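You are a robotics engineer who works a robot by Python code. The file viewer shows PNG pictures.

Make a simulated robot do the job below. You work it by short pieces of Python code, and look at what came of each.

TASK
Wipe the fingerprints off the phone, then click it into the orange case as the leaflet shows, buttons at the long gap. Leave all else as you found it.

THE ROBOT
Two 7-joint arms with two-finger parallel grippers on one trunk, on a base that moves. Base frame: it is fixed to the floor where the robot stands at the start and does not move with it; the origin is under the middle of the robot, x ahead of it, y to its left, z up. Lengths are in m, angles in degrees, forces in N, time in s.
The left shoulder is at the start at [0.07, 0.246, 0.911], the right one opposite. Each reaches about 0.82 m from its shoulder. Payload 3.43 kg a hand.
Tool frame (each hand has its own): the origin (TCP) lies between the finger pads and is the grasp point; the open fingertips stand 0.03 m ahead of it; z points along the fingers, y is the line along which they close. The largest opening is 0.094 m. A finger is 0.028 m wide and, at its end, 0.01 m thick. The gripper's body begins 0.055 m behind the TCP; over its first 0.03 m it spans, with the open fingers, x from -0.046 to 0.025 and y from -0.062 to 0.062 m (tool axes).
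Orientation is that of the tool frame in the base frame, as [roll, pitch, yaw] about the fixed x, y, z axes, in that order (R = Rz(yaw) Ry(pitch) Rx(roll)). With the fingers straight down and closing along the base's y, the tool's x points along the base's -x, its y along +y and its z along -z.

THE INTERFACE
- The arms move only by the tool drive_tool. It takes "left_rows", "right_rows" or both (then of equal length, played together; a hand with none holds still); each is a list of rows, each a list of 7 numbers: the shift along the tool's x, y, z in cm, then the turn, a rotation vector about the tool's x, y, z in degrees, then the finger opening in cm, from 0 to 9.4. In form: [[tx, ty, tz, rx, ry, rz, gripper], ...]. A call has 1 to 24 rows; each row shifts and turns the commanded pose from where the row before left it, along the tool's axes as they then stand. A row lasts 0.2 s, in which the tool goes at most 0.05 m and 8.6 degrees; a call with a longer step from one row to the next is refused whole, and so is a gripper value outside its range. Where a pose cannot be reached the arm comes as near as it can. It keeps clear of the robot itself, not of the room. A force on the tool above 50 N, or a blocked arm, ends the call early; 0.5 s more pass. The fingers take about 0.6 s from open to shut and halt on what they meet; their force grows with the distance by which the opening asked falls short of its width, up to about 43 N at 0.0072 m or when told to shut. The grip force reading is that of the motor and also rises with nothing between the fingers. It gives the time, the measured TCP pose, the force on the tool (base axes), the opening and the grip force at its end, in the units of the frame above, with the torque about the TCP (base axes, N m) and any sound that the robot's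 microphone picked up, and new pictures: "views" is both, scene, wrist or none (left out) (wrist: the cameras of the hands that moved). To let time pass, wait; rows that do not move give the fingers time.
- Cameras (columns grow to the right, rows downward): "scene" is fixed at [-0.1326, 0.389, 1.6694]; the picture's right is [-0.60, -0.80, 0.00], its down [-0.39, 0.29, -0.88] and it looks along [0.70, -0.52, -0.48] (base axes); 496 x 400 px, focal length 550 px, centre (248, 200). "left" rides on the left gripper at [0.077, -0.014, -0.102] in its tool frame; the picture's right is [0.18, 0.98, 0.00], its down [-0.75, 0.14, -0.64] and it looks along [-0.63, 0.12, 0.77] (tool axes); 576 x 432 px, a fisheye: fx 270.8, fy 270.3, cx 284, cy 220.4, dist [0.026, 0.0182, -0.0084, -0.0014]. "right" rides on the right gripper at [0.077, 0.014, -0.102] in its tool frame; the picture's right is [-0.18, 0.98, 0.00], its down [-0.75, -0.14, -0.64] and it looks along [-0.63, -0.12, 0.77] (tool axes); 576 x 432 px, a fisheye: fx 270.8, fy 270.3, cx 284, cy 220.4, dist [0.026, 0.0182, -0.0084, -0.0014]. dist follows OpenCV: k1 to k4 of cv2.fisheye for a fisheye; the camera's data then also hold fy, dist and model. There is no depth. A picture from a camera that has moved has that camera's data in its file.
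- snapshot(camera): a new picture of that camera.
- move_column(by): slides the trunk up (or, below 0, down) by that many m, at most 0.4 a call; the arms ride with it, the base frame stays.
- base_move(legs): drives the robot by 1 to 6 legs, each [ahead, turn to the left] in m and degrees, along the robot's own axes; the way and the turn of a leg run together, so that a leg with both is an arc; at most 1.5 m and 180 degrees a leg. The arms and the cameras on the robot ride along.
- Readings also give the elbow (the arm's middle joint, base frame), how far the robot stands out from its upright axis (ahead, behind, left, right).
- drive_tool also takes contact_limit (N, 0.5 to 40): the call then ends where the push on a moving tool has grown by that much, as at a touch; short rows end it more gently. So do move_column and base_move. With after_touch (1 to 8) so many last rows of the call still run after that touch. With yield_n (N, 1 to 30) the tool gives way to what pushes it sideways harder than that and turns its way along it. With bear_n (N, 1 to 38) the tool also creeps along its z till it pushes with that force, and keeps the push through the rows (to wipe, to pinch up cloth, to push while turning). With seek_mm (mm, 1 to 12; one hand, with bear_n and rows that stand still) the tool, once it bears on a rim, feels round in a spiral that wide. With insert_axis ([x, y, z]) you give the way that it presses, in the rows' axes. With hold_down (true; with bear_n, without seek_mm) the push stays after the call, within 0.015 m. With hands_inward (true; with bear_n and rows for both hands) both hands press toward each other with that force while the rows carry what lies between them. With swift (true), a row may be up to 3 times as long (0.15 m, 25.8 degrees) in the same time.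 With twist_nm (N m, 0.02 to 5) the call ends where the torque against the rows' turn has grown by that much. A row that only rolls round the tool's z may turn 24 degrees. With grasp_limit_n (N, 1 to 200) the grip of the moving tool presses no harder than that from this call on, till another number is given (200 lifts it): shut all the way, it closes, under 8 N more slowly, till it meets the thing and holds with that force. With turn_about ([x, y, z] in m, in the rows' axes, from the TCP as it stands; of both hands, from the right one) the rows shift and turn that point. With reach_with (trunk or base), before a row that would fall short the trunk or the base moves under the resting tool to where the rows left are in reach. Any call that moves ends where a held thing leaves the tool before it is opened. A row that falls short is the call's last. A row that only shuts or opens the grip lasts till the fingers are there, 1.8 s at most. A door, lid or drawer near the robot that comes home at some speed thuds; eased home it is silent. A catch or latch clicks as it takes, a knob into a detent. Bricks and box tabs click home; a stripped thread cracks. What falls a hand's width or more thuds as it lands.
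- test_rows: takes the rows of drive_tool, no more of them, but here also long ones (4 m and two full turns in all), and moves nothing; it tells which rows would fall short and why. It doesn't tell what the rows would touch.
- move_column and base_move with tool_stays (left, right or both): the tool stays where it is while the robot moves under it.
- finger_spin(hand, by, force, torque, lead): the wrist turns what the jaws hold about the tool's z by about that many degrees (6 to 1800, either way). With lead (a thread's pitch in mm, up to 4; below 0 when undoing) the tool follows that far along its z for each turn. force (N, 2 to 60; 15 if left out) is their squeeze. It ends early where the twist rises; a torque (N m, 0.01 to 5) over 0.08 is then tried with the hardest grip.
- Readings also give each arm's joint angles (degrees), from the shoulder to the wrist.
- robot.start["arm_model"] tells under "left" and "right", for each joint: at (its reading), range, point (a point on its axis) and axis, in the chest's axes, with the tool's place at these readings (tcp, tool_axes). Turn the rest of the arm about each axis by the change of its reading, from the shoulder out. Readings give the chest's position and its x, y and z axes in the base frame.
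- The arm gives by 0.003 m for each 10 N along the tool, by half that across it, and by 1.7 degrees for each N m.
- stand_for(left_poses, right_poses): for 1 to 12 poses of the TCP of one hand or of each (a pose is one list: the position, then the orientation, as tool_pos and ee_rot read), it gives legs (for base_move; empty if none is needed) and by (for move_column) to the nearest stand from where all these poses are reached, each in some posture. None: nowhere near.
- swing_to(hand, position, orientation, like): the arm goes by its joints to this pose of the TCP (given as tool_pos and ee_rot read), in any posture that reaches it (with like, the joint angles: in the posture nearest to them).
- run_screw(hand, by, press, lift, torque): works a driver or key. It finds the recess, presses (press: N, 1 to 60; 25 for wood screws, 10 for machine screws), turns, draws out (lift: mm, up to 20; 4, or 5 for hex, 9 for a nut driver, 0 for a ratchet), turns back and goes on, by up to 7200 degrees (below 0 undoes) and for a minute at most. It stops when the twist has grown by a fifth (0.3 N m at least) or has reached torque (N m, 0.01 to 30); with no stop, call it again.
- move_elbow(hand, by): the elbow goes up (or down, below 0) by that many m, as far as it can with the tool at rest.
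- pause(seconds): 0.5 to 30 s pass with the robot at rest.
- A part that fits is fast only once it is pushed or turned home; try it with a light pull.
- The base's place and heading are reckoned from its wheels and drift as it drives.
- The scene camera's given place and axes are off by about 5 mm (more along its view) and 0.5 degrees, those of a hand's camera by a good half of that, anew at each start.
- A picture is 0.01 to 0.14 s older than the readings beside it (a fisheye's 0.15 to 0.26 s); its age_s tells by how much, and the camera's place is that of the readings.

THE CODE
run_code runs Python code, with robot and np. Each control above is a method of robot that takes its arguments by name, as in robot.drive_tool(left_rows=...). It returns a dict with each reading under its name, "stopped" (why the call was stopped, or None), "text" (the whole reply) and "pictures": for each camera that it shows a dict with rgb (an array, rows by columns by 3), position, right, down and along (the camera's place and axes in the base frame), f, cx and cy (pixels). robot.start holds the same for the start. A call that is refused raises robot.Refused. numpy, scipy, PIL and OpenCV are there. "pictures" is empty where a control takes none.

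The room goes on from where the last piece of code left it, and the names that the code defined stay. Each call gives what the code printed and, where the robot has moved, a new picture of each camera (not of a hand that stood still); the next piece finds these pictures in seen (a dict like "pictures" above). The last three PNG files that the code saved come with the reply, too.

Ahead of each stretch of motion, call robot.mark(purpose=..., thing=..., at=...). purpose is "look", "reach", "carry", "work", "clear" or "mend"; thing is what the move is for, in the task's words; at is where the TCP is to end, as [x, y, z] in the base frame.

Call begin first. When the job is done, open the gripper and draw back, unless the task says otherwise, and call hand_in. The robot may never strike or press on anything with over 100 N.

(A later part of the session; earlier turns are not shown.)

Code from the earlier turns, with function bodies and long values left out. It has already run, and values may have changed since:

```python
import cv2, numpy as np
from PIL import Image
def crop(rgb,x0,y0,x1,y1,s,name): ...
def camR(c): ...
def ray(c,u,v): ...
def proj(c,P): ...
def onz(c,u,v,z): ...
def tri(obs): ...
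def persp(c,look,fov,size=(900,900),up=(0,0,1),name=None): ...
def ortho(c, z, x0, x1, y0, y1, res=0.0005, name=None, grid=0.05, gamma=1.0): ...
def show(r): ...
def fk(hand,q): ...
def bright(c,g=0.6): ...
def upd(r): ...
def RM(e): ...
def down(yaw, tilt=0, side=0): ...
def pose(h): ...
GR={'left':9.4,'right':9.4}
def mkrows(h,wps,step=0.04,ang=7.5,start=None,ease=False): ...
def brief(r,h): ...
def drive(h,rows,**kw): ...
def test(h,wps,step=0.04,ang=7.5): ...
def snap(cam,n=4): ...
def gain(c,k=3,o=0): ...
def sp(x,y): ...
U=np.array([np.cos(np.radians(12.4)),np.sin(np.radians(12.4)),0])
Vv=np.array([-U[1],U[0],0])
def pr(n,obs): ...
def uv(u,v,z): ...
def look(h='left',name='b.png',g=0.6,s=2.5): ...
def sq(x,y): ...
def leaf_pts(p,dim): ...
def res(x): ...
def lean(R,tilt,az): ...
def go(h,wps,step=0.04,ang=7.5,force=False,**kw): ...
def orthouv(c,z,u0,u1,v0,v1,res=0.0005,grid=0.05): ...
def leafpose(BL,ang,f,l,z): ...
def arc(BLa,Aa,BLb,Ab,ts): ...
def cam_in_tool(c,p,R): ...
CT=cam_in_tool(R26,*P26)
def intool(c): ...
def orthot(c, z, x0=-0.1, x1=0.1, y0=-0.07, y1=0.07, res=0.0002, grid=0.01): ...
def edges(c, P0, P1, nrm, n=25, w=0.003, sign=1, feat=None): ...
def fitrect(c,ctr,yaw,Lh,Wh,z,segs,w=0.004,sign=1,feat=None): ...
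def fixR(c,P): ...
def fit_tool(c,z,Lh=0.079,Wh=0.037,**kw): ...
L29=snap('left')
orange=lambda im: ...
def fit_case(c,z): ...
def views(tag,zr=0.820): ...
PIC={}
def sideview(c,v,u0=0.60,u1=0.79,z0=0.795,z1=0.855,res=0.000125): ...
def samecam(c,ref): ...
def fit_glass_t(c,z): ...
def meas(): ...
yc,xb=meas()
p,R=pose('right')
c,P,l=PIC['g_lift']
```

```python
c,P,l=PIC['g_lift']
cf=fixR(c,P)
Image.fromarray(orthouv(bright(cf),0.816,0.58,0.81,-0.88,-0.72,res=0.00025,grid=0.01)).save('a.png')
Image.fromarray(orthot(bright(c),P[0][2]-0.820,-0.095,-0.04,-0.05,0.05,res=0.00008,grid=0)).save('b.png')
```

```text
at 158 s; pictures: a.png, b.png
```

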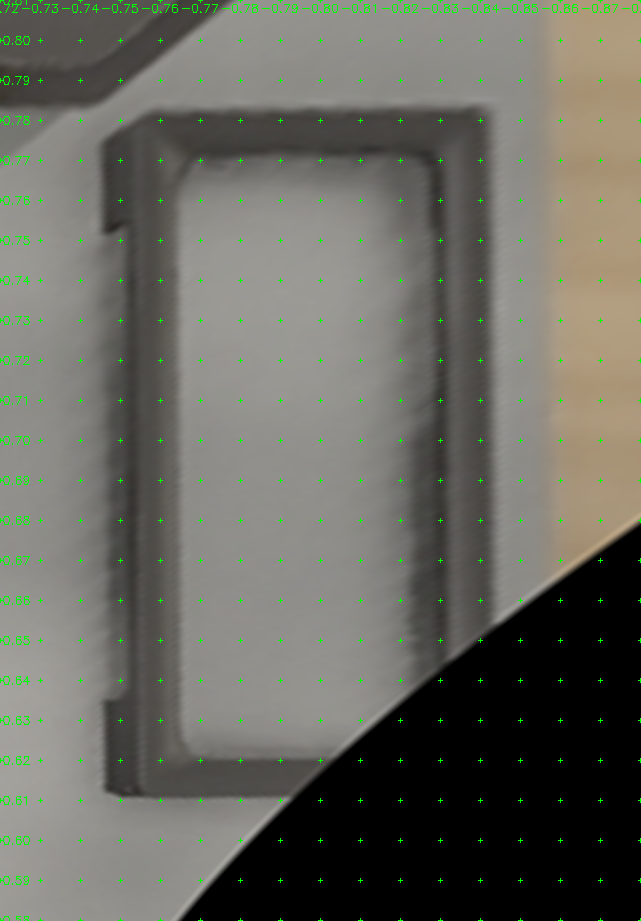

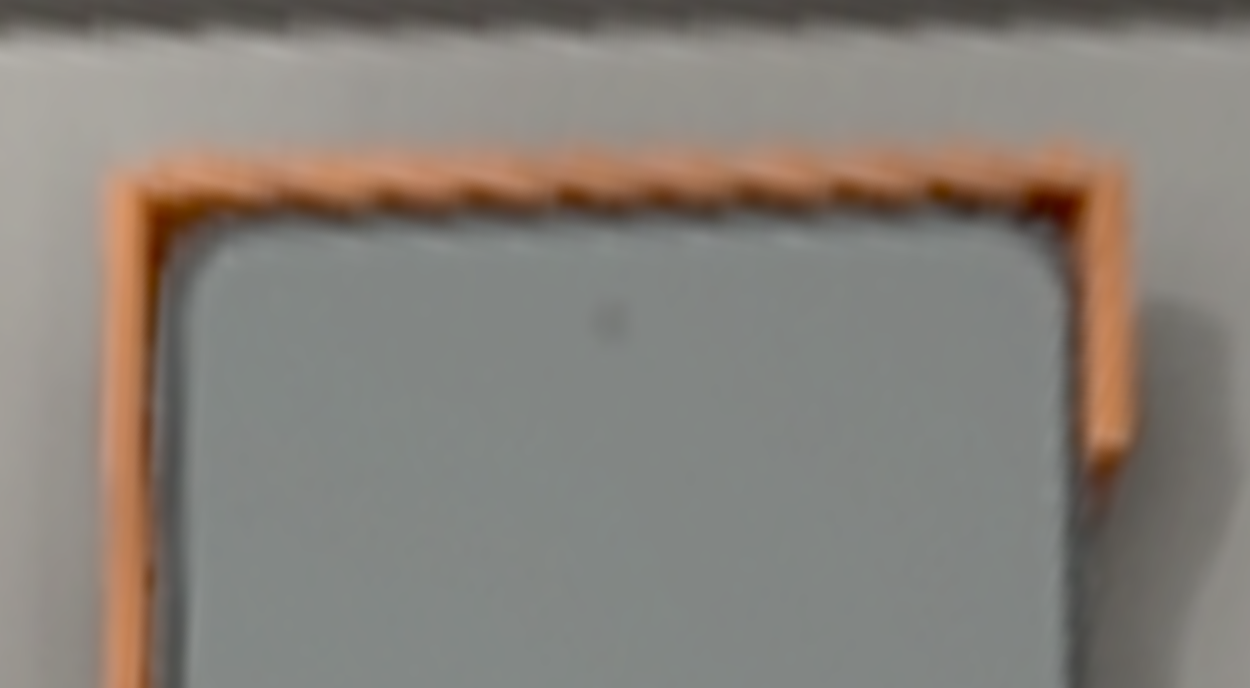

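```python
tgt=uv(0.697,-0.802,0.870)
robot.mark(purpose='reach',thing='case frame',at=[float(x) for x in uv(0.697,-0.802,0.840)])
r=go('right',[(uv(0.697,-0.77,0.876),down(12.9),9.4,0.04),(tgt,down(13.0),9.4,0.02)],views='none')
c=look('right',g=0.8);P=pose('right');print('uv',P[0]@U,P[0]@Vv)
PIC['f_hover']=(c,P,None)
Image.fromarray(orthot(bright(c),P[0][2]-0.816,-0.11,0.10,-0.07,0.07,res=0.0002)).save('a.png')
```

```text
time_s: 159.6
right_tool_pos: [0.8528, -0.6337, 0.8695]
right_ee_rot: [179.9, 0.3, -166.8]
right_force: [1.0, 0.2, -0.1]
right_ft_torque: [0.02, -0.02, 0.02]
right_width: 0.0938
right_grip_force: 0.1
right_joint angles: [130.8, 63.6, 54.2, 123.3, -44.7, -98.7, 94.9]
right_elbow: [0.7542, -0.9531, 1.099]
right joints allow a turn about the tool's z of: [160.0, -280.0]
stopped: None
uv 0.6968283421376105 -0.8020435097884338
at 160 s; pictures: scene, right, b.png, a.png
```

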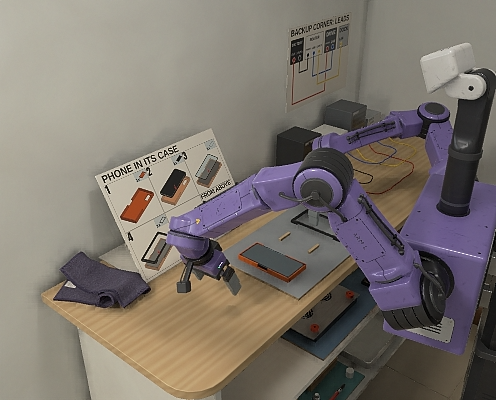

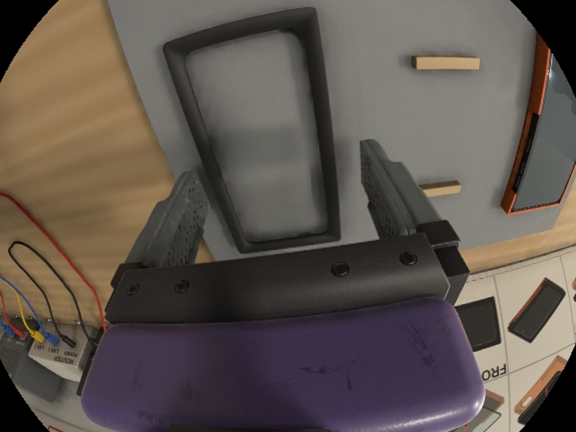

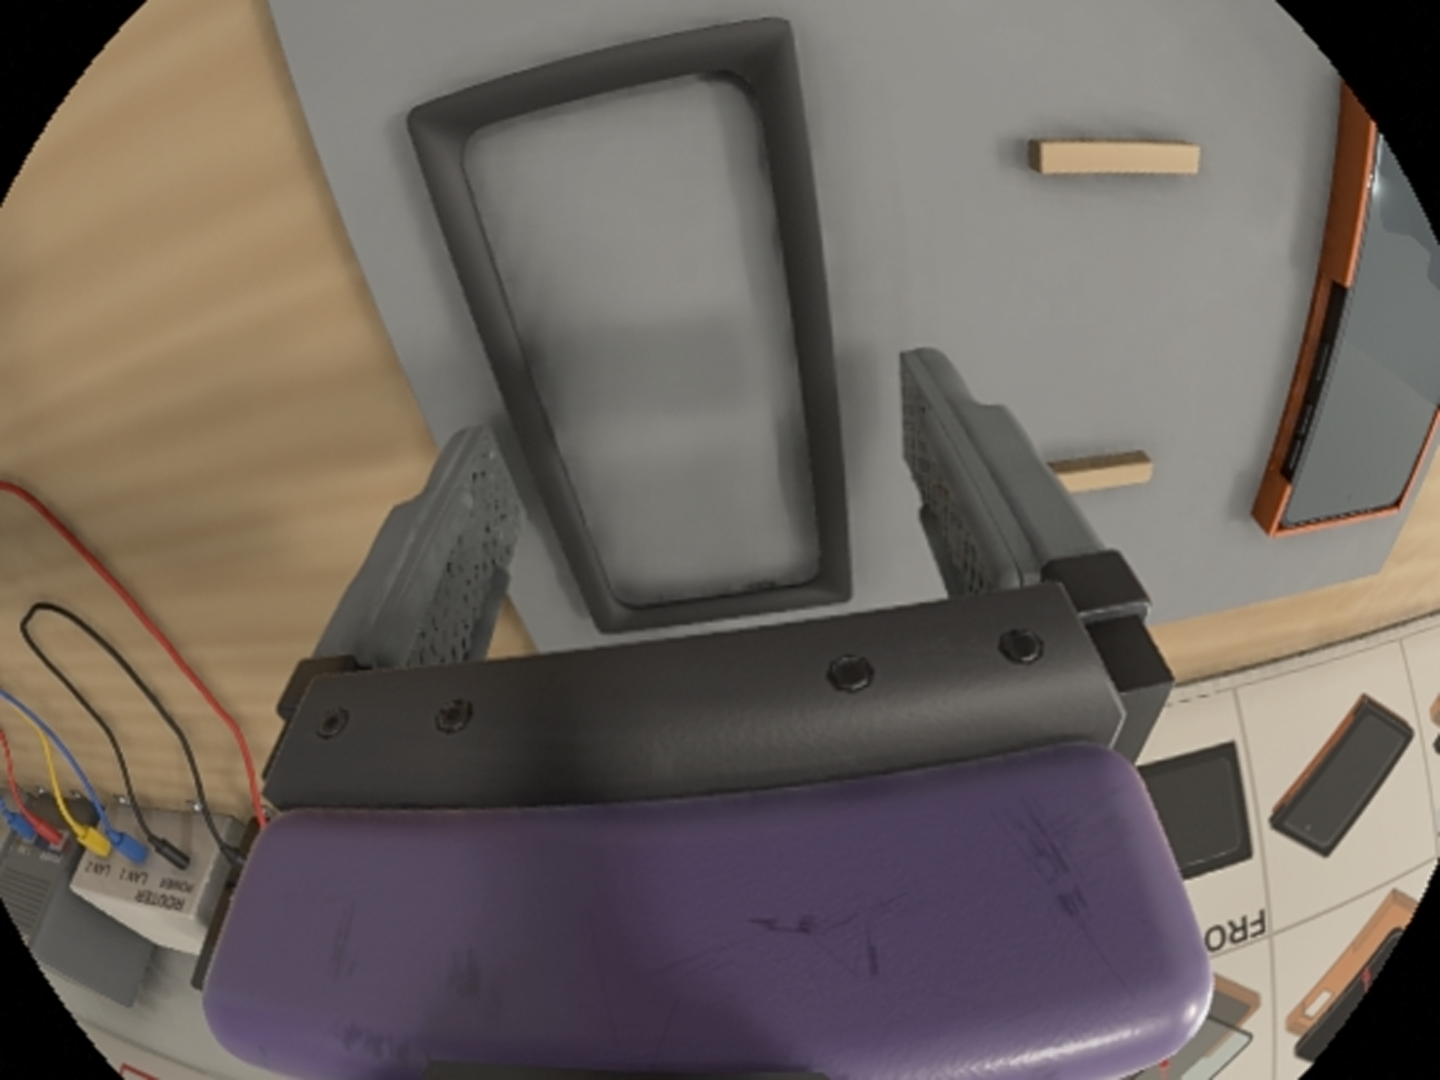

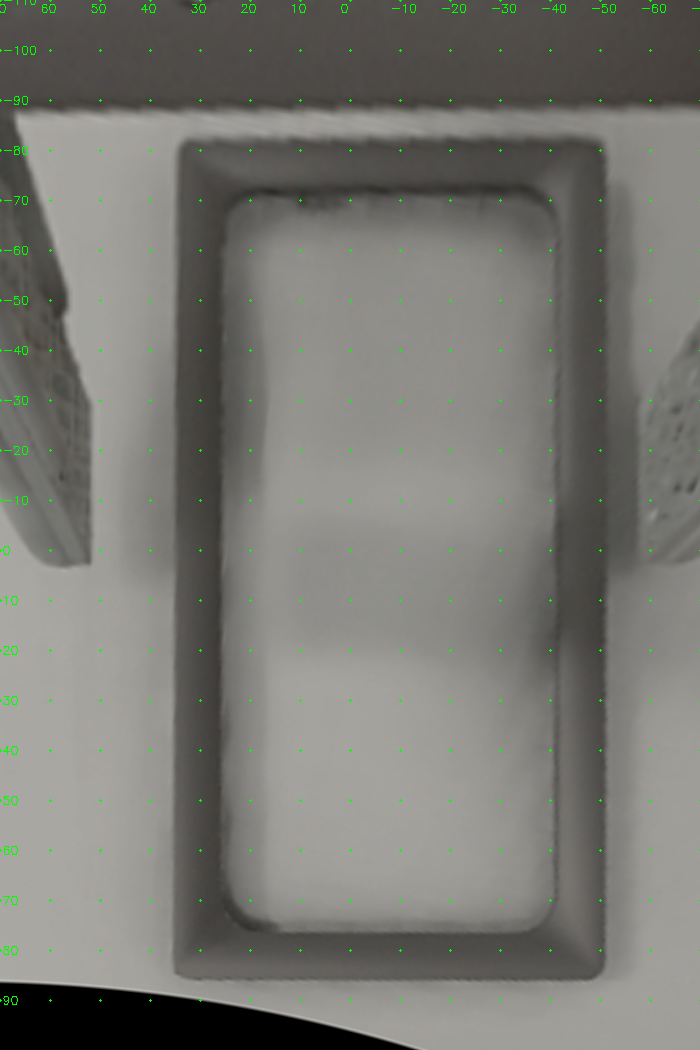

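```python
c,P,_=PIC['f_hover']; c1=fixR(c,P)
c0=fixR(*PIC['g_lift'][:2])
for z in (0.816,0.813):
    print(z)
    ctr=uv(0.696,-0.810,z)
    fitrect(c1,ctr,13.0,0.085,0.0435,z,dict(top=(-.03,.03),bot=(-.03,.03),left=(-.07,.07),right=(-.07,.07)),w=0.004,sign=1)
    fitrect(c0,uv(0.696,-0.803,z),13.0,0.085,0.0435,z,dict(top=(-.03,.03),bot=(0.015,.035),right=(-.03,.07)),w=0.007,sign=1)
ims=[orthouv(bright(cc),0.814,0.58,0.81,-0.88,-0.62,res=0.0003,grid=0.01) for cc in (c0,c1)]
Image.fromarray(np.hstack(ims)).save('a.png')
```

```text
0.816
top dist at mid 84.33 mm (s=-0), at 0 84.33, slope -0.31 deg, rms 0.30 n=25
bot dist at mid 84.81 mm (s=0), at 0 84.81, slope 0.13 deg, rms 0.07 n=24
left dist at mid 43.15 mm (s=0), at 0 43.15, slope -0.05 deg, rms 0.09 n=23
right dist at mid 43.17 mm (s=0), at 0 43.17, slope 0.13 deg, rms 0.06 n=20
top dist at mid 87.00 mm (s=-0), at 0 87.00, slope 0.21 deg, rms 0.38 n=25
bot dist at mid 85.08 mm (s=27), at 0 85.12, slope -0.09 deg, rms 0.09 n=20
right dist at mid 40.38 mm (s=20), at 0 40.35, slope 0.08 deg, rms 0.23 n=24
0.813
top dist at mid 87.34 mm (s=-0), at 0 87.34, slope -0.13 deg, rms 0.31 n=25
bot dist at mid 84.96 mm (s=0), at 0 84.96, slope 0.13 deg, rms 0.06 n=23
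left dist at mid 43.52 mm (s=-0), at 0 43.52, slope -0.04 deg, rms 0.09 n=24
right dist at mid 44.46 mm (s=0), at 0 44.46, slope 0.11 deg, rms 0.11 n=24
top dist at mid 89.91 mm (s=-0), at 0 89.91, slope -0.04 deg, rms 0.40 n=25
bot dist at mid 85.29 mm (s=25), at 0 85.33, slope -0.08 deg, rms 0.11 n=25
right dist at mid 45.93 mm (s=20), at 0 45.89, slope 0.11 deg, rms 0.17 n=22
at 160 s; pictures: a.png
```

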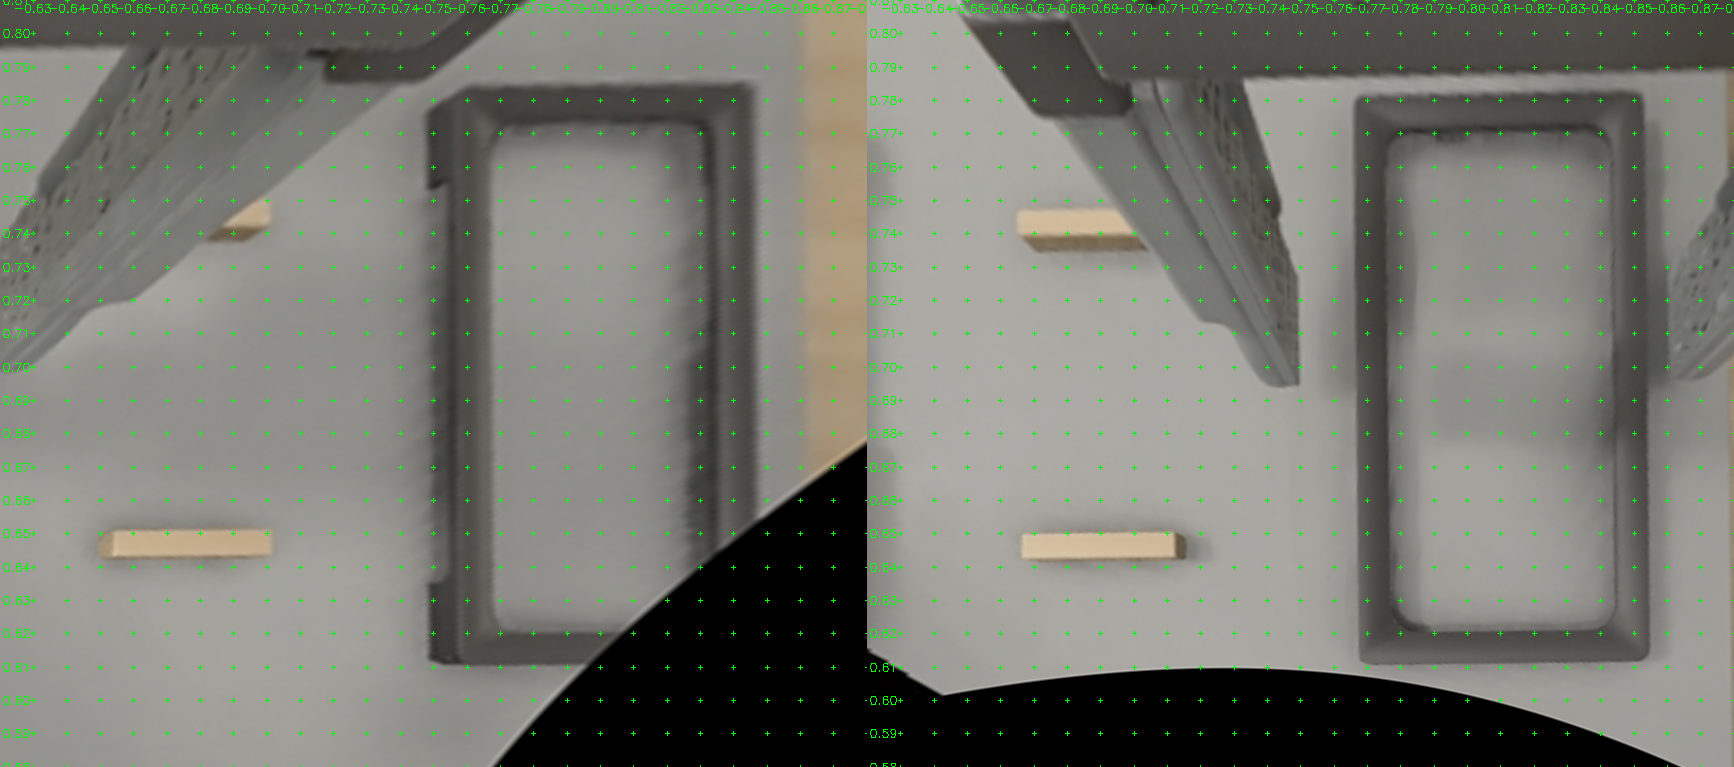

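```python
robot.mark(purpose='reach',thing='case frame',at=[float(x) for x in uv(0.6965,-0.8103,0.839)])
r=go('right',[(uv(0.6965,-0.8103,0.856),down(13.05),9.4,0.02),(uv(0.6965,-0.8103,0.839),None,9.4,0.004)],contact_limit=3,views='none')
c=look('right',g=0.8);P=pose('right');print('uv',P[0]@U,P[0]@Vv)
l=snap('left')
PIC['f_low']=(c,P,l)
Image.fromarray(orthot(bright(c),P[0][2]-0.814,-0.11,0.10,-0.07,0.07,res=0.0002)).save('a.png')
persp(bright(l,0.8),uv(0.70,-0.76,0.815),26,(1400,800),name='c.png')
```

```text
time_s: 161.6
right_tool_pos: [0.8541, -0.6415, 0.8401]
right_ee_rot: [180.0, 0.2, -166.8]
right_force: [-0.1, -1.0, 0.3]
right_ft_torque: [0.01, -0.01, -0.02]
right_width: 0.0938
right_grip_force: 0.1
right_joint angles: [128.0, 65.0, 52.0, 124.0, -50.4, -95.0, 93.0]
right_elbow: [0.7542, -0.9598, 1.0859]
right joints allow a turn about the tool's z of: [170.0, -270.0]
stopped: None
uv 0.6964230805475418 -0.8099407094847574
at 162 s; pictures: scene, right, b.png, a.png, c.png
```

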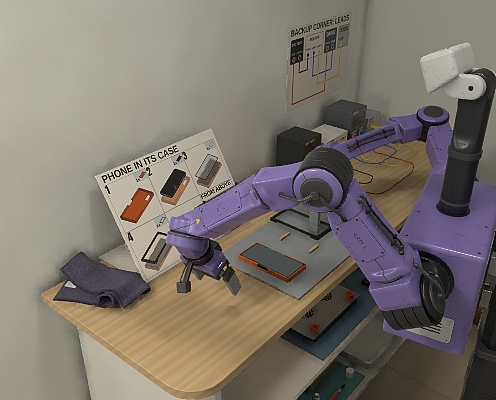

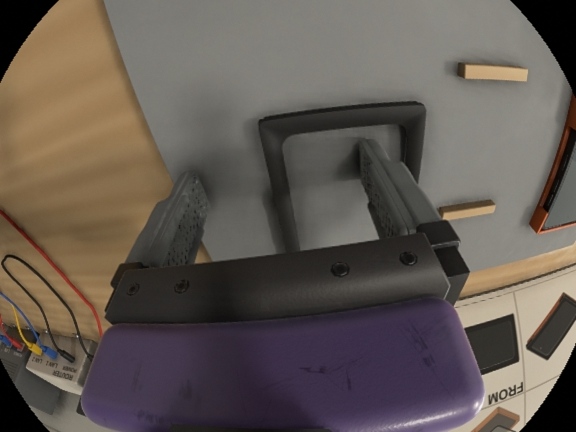

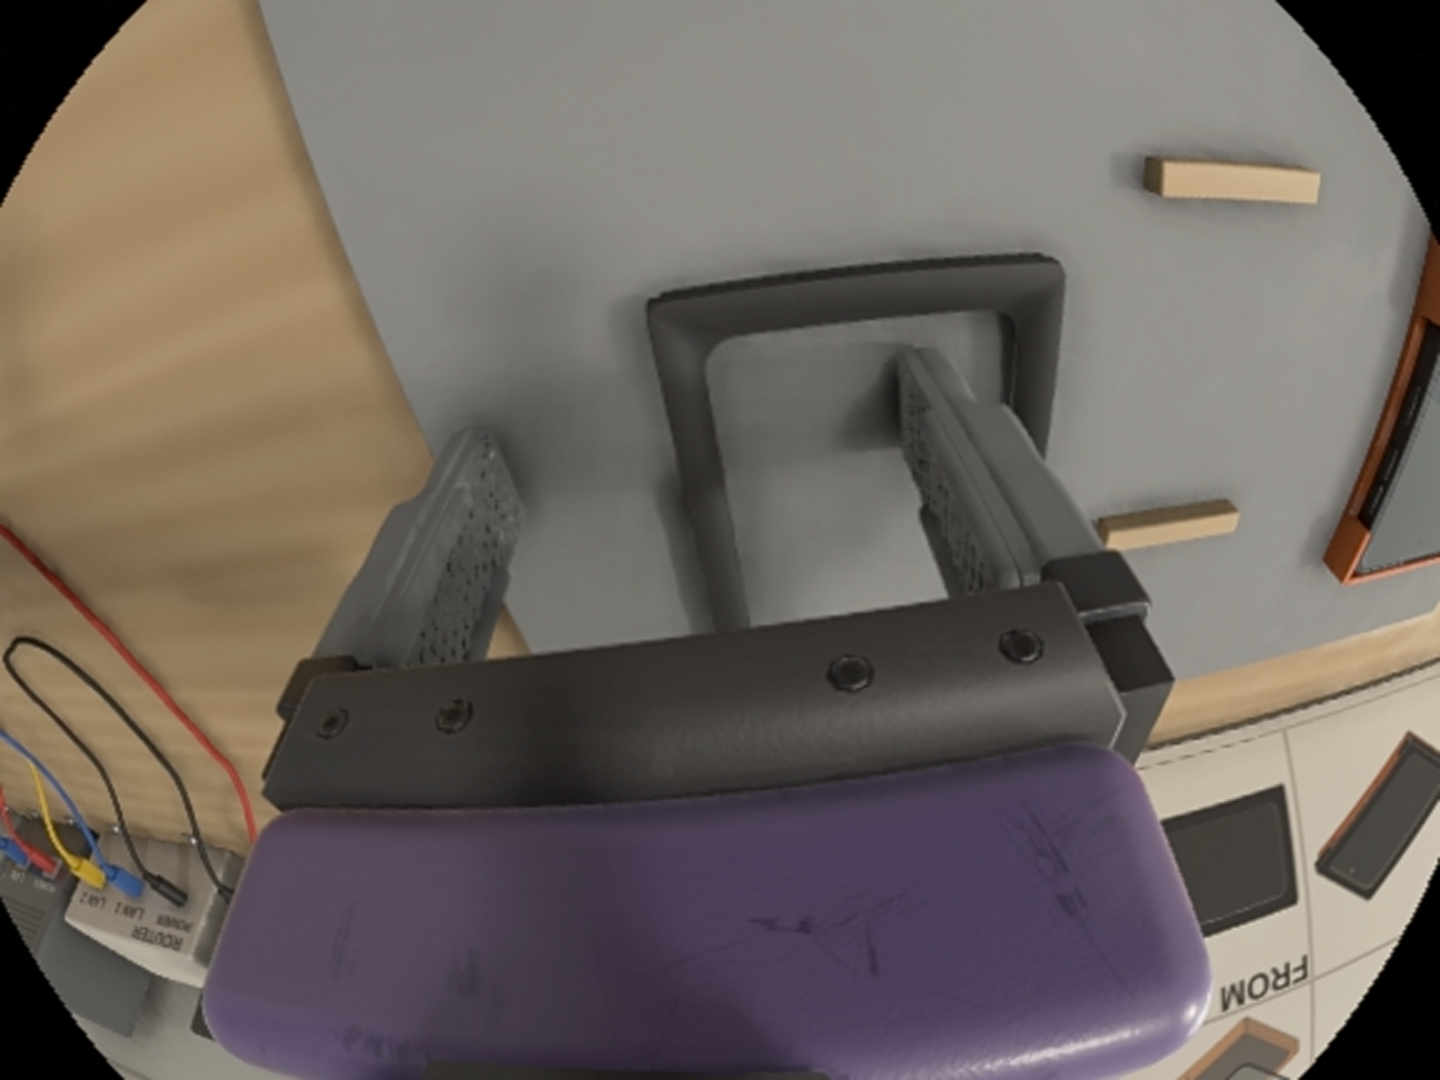

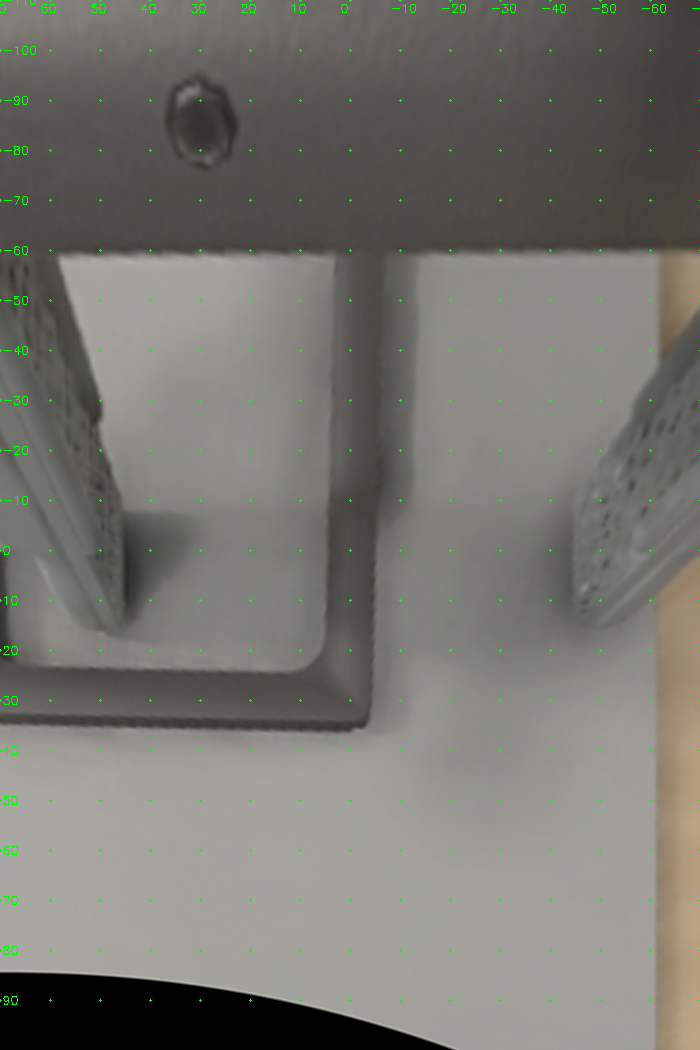

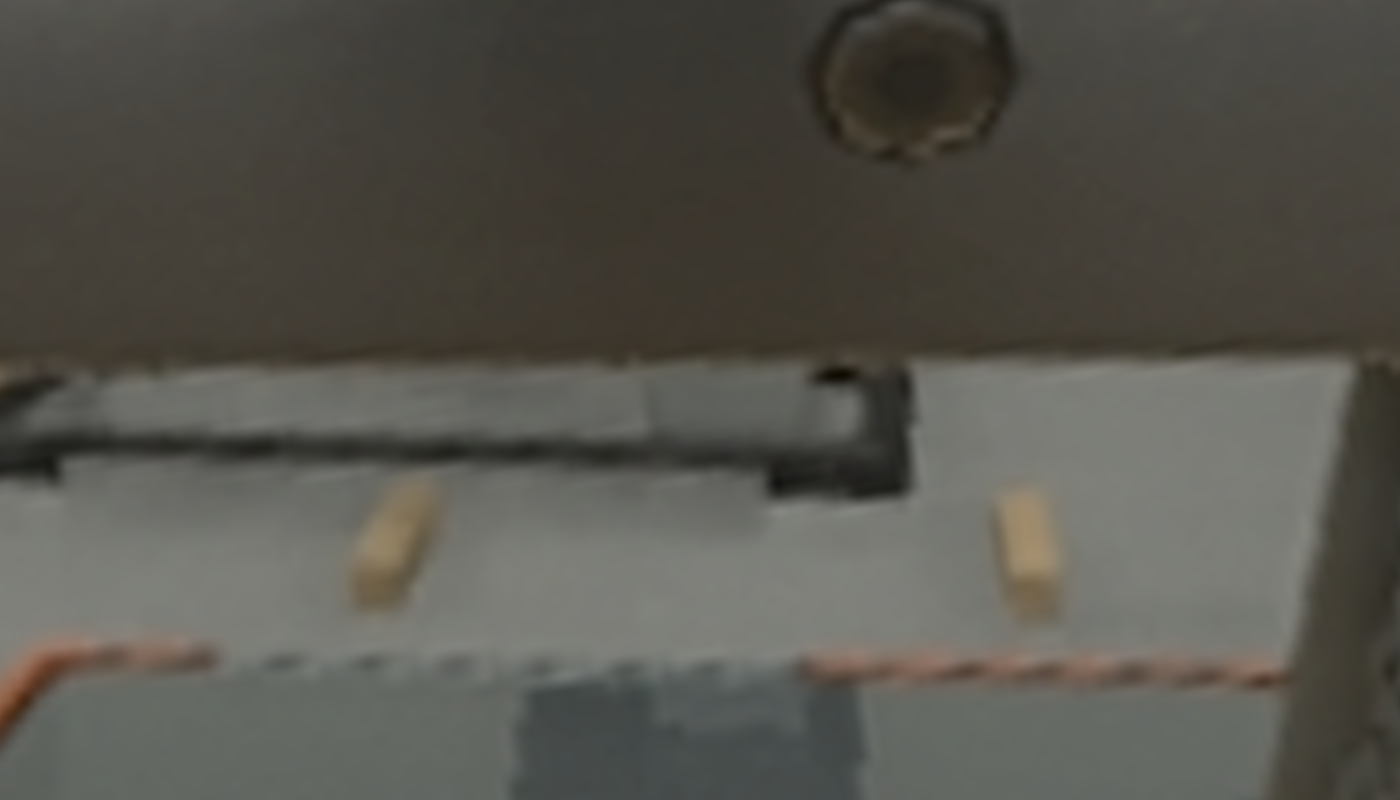

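```python
print(r['text'])
p,R=pose('right')
tgt=uv(0.748,-0.772,0.868)
robot.mark(purpose='mend',thing='case frame',at=[float(x) for x in tgt])
r=go('right',[(p+np.array([0,0,0.020]),None,9.4,0.012),(tgt,down(11.8),9.4,0.025)],views='none')
c=look('right',g=0.8);P=pose('right');print('uv',P[0]@U,P[0]@Vv)
l=snap('left')
PIC['f_hover2']=(c,P,l)
Image.fromarray(orthot(bright(c),P[0][2]-0.814,-0.11,0.10,-0.07,0.07,res=0.0002)).save('a.png')
persp(bright(l,0.8),uv(0.74,-0.76,0.815),30,(1400,800),name='c.png')
def fit_frame(c,z,ctr=(0,0)):
    return fitrect(intool(c),ctr,180,0.0855,0.0437,z,dict(top=(-.03,.03),bot=(-.03,.03),left=(-.075,-0.02),right=(-.075,-.02),right2=(0.03,0.055)),w=0.004,sign=1)
fit_frame(c,P[0][2]-0.814)
```

```text
time_s: 161.6
left_tool_pos: [0.7493, -0.1763, 0.8909]
left_ee_rot: [-179.8, 28.2, 108.0]
left_force: [-0.3, -0.2, -0.3]
left_ft_torque: [0.0, 0.0, 0.02]
left_width: 0.0933
left_grip_force: 0.1
left_joint angles: [148.2, 7.3, -3.1, 95.9, 46.3, -72.3, -97.6]
left_elbow: [0.4727, -0.2245, 1.2411]
right_tool_pos: [0.8541, -0.6415, 0.8401]
right_ee_rot: [180.0, 0.2, -166.8]
right_force: [-0.1, -1.0, 0.3]
right_ft_torque: [0.01, -0.01, -0.02]
right_width: 0.0938
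right_grip_force: 0.1
right_joint angles: [128.0, 65.0, 52.0, 124.0, -50.4, -95.0, 93.0]
right_elbow: [0.7542, -0.9598, 1.0859]
right joints allow a turn about the tool's z of: [170.0, -270.0]
trunk travel left (down, up): [-0.592, 0.248]
robot x, y, heading: [0.3649, -0.5865, 24.9]
stands out: [0.584, 0.272, 0.358, 0.574]
chest position: [0.368, -0.5858, 1.0122]
chest axes: [[0.9081, 0.4187, -0.0001], [-0.4187, 0.9081, 0.0001], [0.0001, 0.0, 1.0]]
time_s: 163.2
right_tool_pos: [0.8951, -0.5931, 0.867]
right_ee_rot: [-179.7, -0.5, -168.6]
right_force: [0.6, -0.5, -0.8]
right_ft_torque: [0.01, -0.01, -0.01]
right_width: 0.0938
right_grip_force: 0.0
right_joint angles: [125.6, 51.8, 55.9, 109.6, -42.6, -95.0, 91.4]
right_elbow: [0.781, -0.9006, 1.1139]
right joints allow a turn about the tool's z of: [150.0, -310.0]
stopped: None
uv 0.7468598337941286 -0.7714739196272332
top dist at mid 82.21 mm (s=-0), at 0 82.21, slope -0.27 deg, rms 0.19 n=24
bot dist at mid 82.19 mm (s=-0), at 0 82.19, slope 1.84 deg, rms 0.59 n=24
left dist at mid 42.87 mm (s=-48), at 0 42.74, slope -0.15 deg, rms 0.08 n=25
right dist at mid 44.79 mm (s=-48), at 0 45.04, slope 0.31 deg, rms 0.08 n=24
right2 dist at mid 45.35 mm (s=42), at 0 44.13, slope 1.65 deg, rms 0.07 n=25
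at 163 s; pictures: scene, right, b.png, a.png, c.png
```

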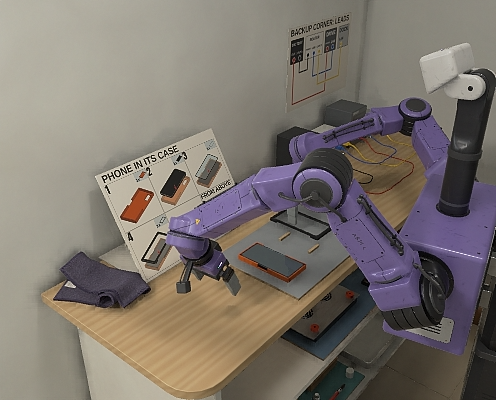

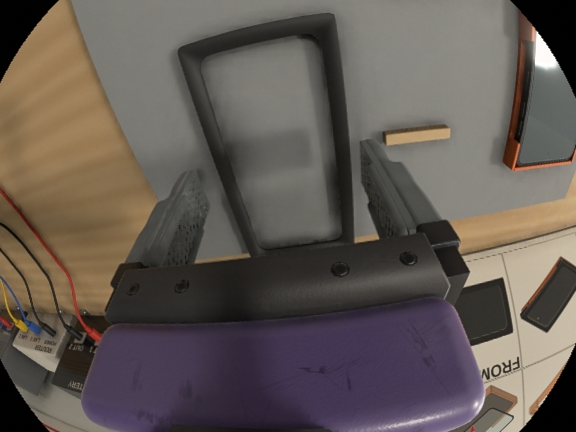

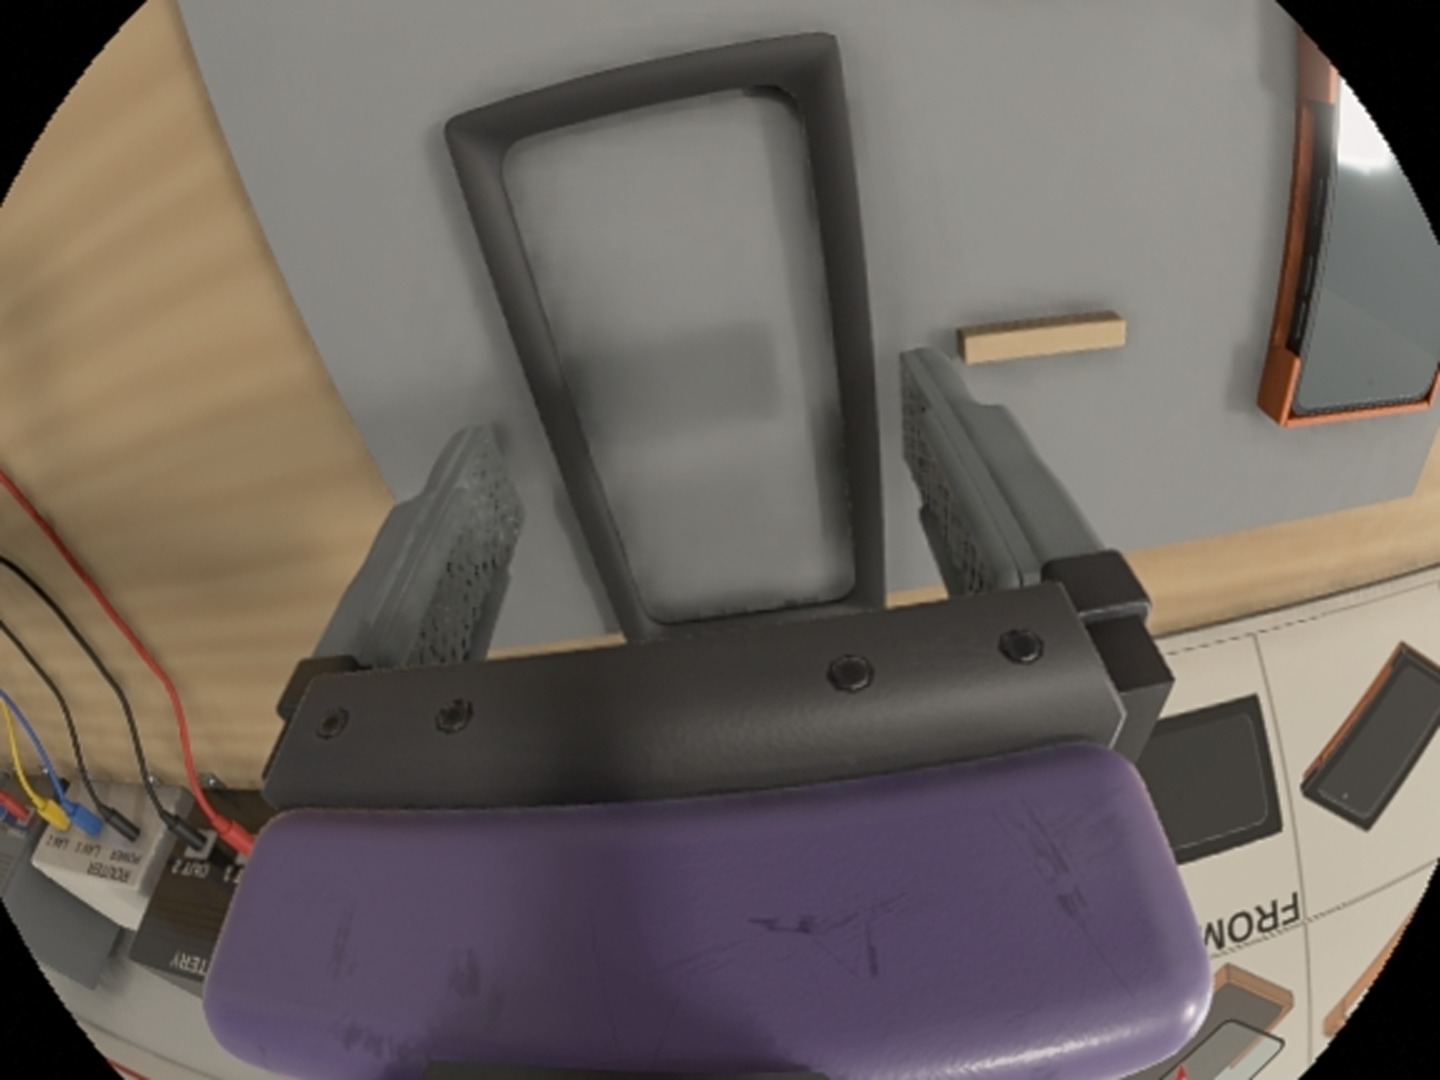

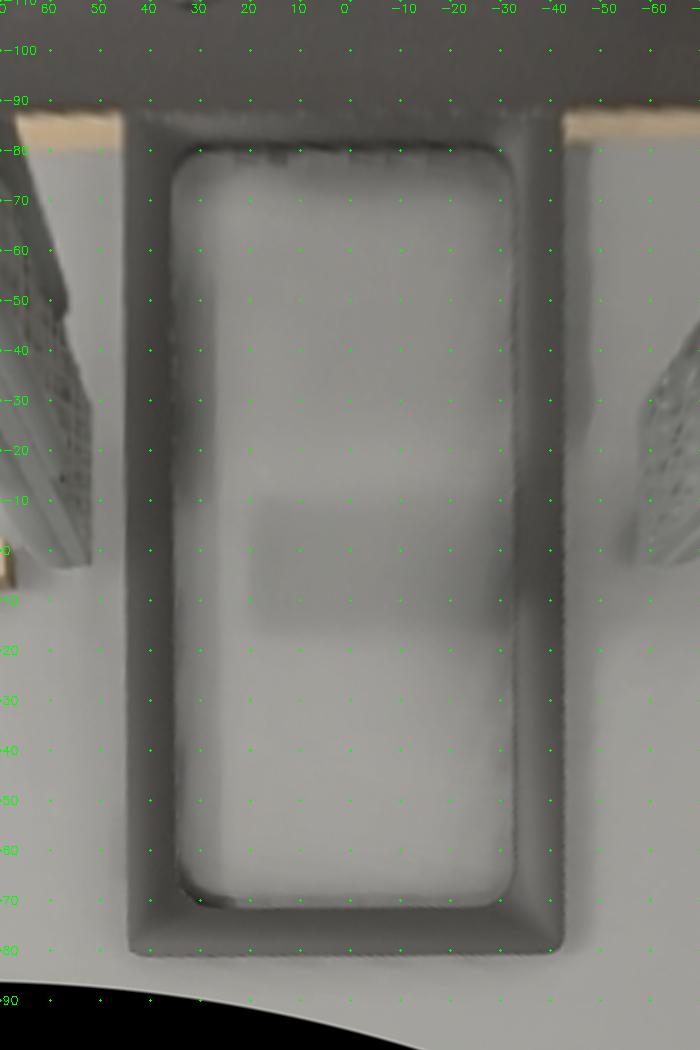

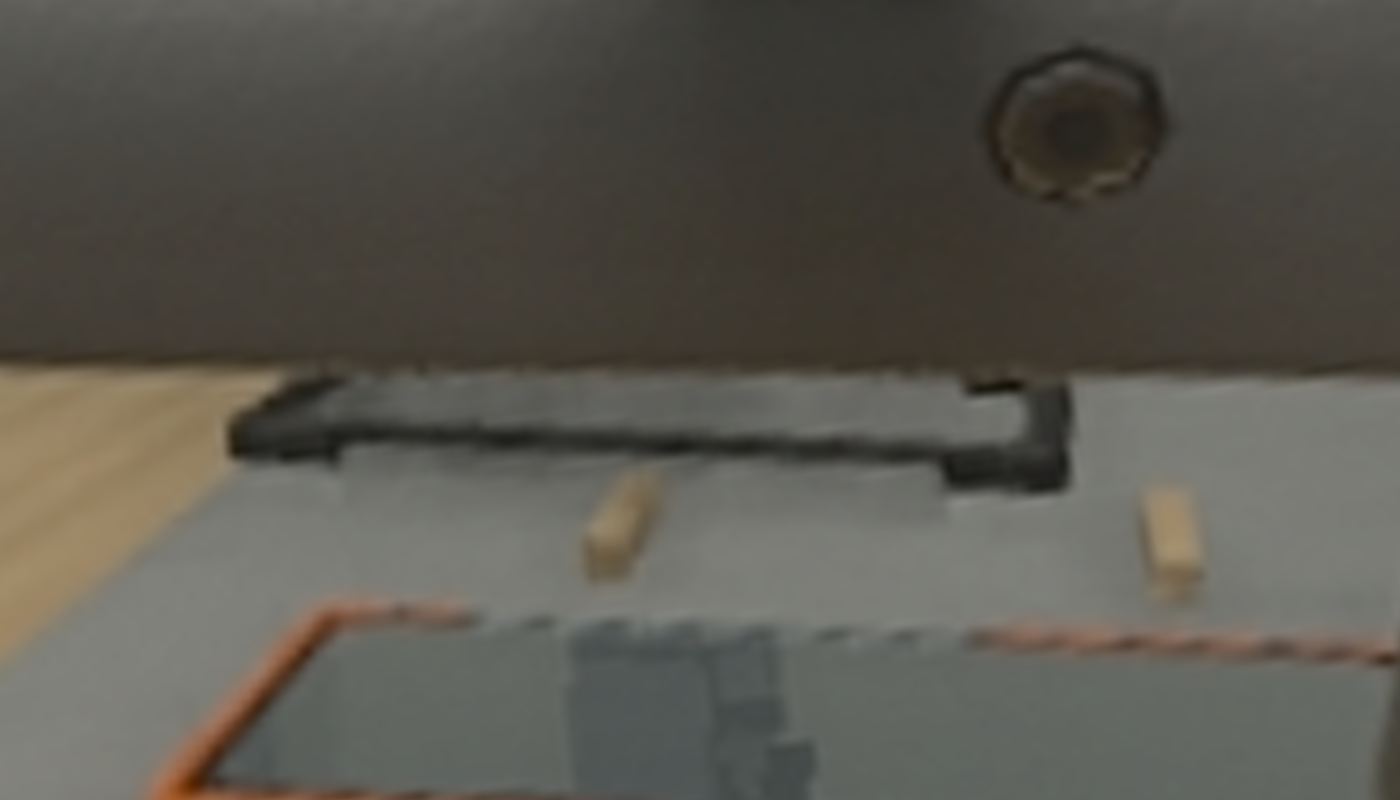

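```python
c,P,_=PIC['f_hover2']; c2=fixR(c,P)
c1=fixR(*PIC['f_hover'][:2])
z=0.814
print('new outer');fitrect(c2,uv(0.751,-0.7705,z),11.7,0.085,0.0437,z,dict(bot=(-.03,.03),left=(-.07,.07),right=(-.07,.07)),w=0.004,sign=1)
print('new inner');fitrect(c2,uv(0.751,-0.7705,z),11.7,0.076,0.034,z,dict(top=(-.02,.02),bot=(-.02,.02),left=(-.06,.06),right=(-.06,.06)),w=0.004,sign=-1)
print('old outer');fitrect(c1,uv(0.6965,-0.8102,z),13.05,0.085,0.0437,z,dict(top=(-.03,.03),bot=(-.03,.03),left=(-.07,.07),right=(-.07,.07)),w=0.004,sign=1)
print('old inner');fitrect(c1,uv(0.6965,-0.8102,z),13.05,0.076,0.034,z,dict(top=(-.02,.02),bot=(-.02,.02),left=(-.06,.06),right=(-.06,.06)),w=0.004,sign=-1)
```

```text
new outer
bot dist at mid 85.81 mm (s=0), at 0 85.81, slope 0.10 deg, rms 0.06 n=24
left dist at mid 43.72 mm (s=0), at 0 43.72, slope -0.06 deg, rms 0.11 n=24
right dist at mid 44.19 mm (s=-0), at 0 44.19, slope 0.04 deg, rms 0.11 n=22
new inner
top dist at mid 74.27 mm (s=-0), at 0 74.27, slope -0.43 deg, rms 0.24 n=21
bot dist at mid 75.97 mm (s=0), at 0 75.97, slope 0.04 deg, rms 0.04 n=23
left dist at mid 33.92 mm (s=0), at 0 33.92, slope -0.02 deg, rms 0.08 n=17
right dist at mid 33.73 mm (s=0), at 0 33.73, slope 0.06 deg, rms 0.17 n=22
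old outer
top dist at mid 85.86 mm (s=0), at 0 85.86, slope -0.22 deg, rms 0.29 n=25
bot dist at mid 85.42 mm (s=-0), at 0 85.42, slope 0.13 deg, rms 0.08 n=25
left dist at mid 43.59 mm (s=0), at 0 43.59, slope -0.10 deg, rms 0.09 n=23
right dist at mid 43.85 mm (s=-0), at 0 43.85, slope 0.17 deg, rms 0.13 n=25
old inner
top dist at mid 73.70 mm (s=-0), at 0 73.70, slope -0.52 deg, rms 0.31 n=23
bot dist at mid 75.64 mm (s=-0), at 0 75.64, slope -0.00 deg, rms 0.06 n=25
left dist at mid 34.02 mm (s=-0), at 0 34.02, slope 0.05 deg, rms 0.11 n=21
right dist at mid 33.16 mm (s=0), at 0 33.16, slope 0.11 deg, rms 0.15 n=21
at 163 s; pictures: none, as the robot has not moved
```

```python
robot.mark(purpose='reach',thing='case frame',at=[float(x) for x in uv(0.751,-0.7706,0.839)])
r=go('right',[(uv(0.7513,-0.7706,0.856),down(11.75),9.4,0.02),(uv(0.7513,-0.7706,0.839),None,9.4,0.004)],contact_limit=3,views='none')
c=look('right',g=0.8);P=pose('right');print('uv',P[0]@U,P[0]@Vv)
l=snap('left')
PIC['f_low2']=(c,P,l)
Image.fromarray(orthot(bright(c),P[0][2]-0.814,-0.07,0.10,-0.07,0.07,res=0.0002)).save('a.png')
persp(bright(l,0.8),uv(0.74,-0.76,0.815),30,(1400,800),name='c.png')
```

```text
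time_s: 165.0
right_tool_pos: [0.9003, -0.5933, 0.8396]
right_ee_rot: [180.0, 0.1, -168.6]
right_force: [-0.8, -0.5, 1.1]
right_ft_torque: [0.04, -0.01, -0.05]
right_width: 0.0938
right_grip_force: 0.0
right_joint angles: [121.2, 52.1, 56.3, 109.3, -47.6, -91.3, 90.2]
right_elbow: [0.7862, -0.9001, 1.0972]
right joints allow a turn about the tool's z of: [160.0, -300.0]
stopped: None
uv 0.7518955825760327 -0.7727858777841689
at 165 s; pictures: scene, right, b.png, a.png, c.png
```

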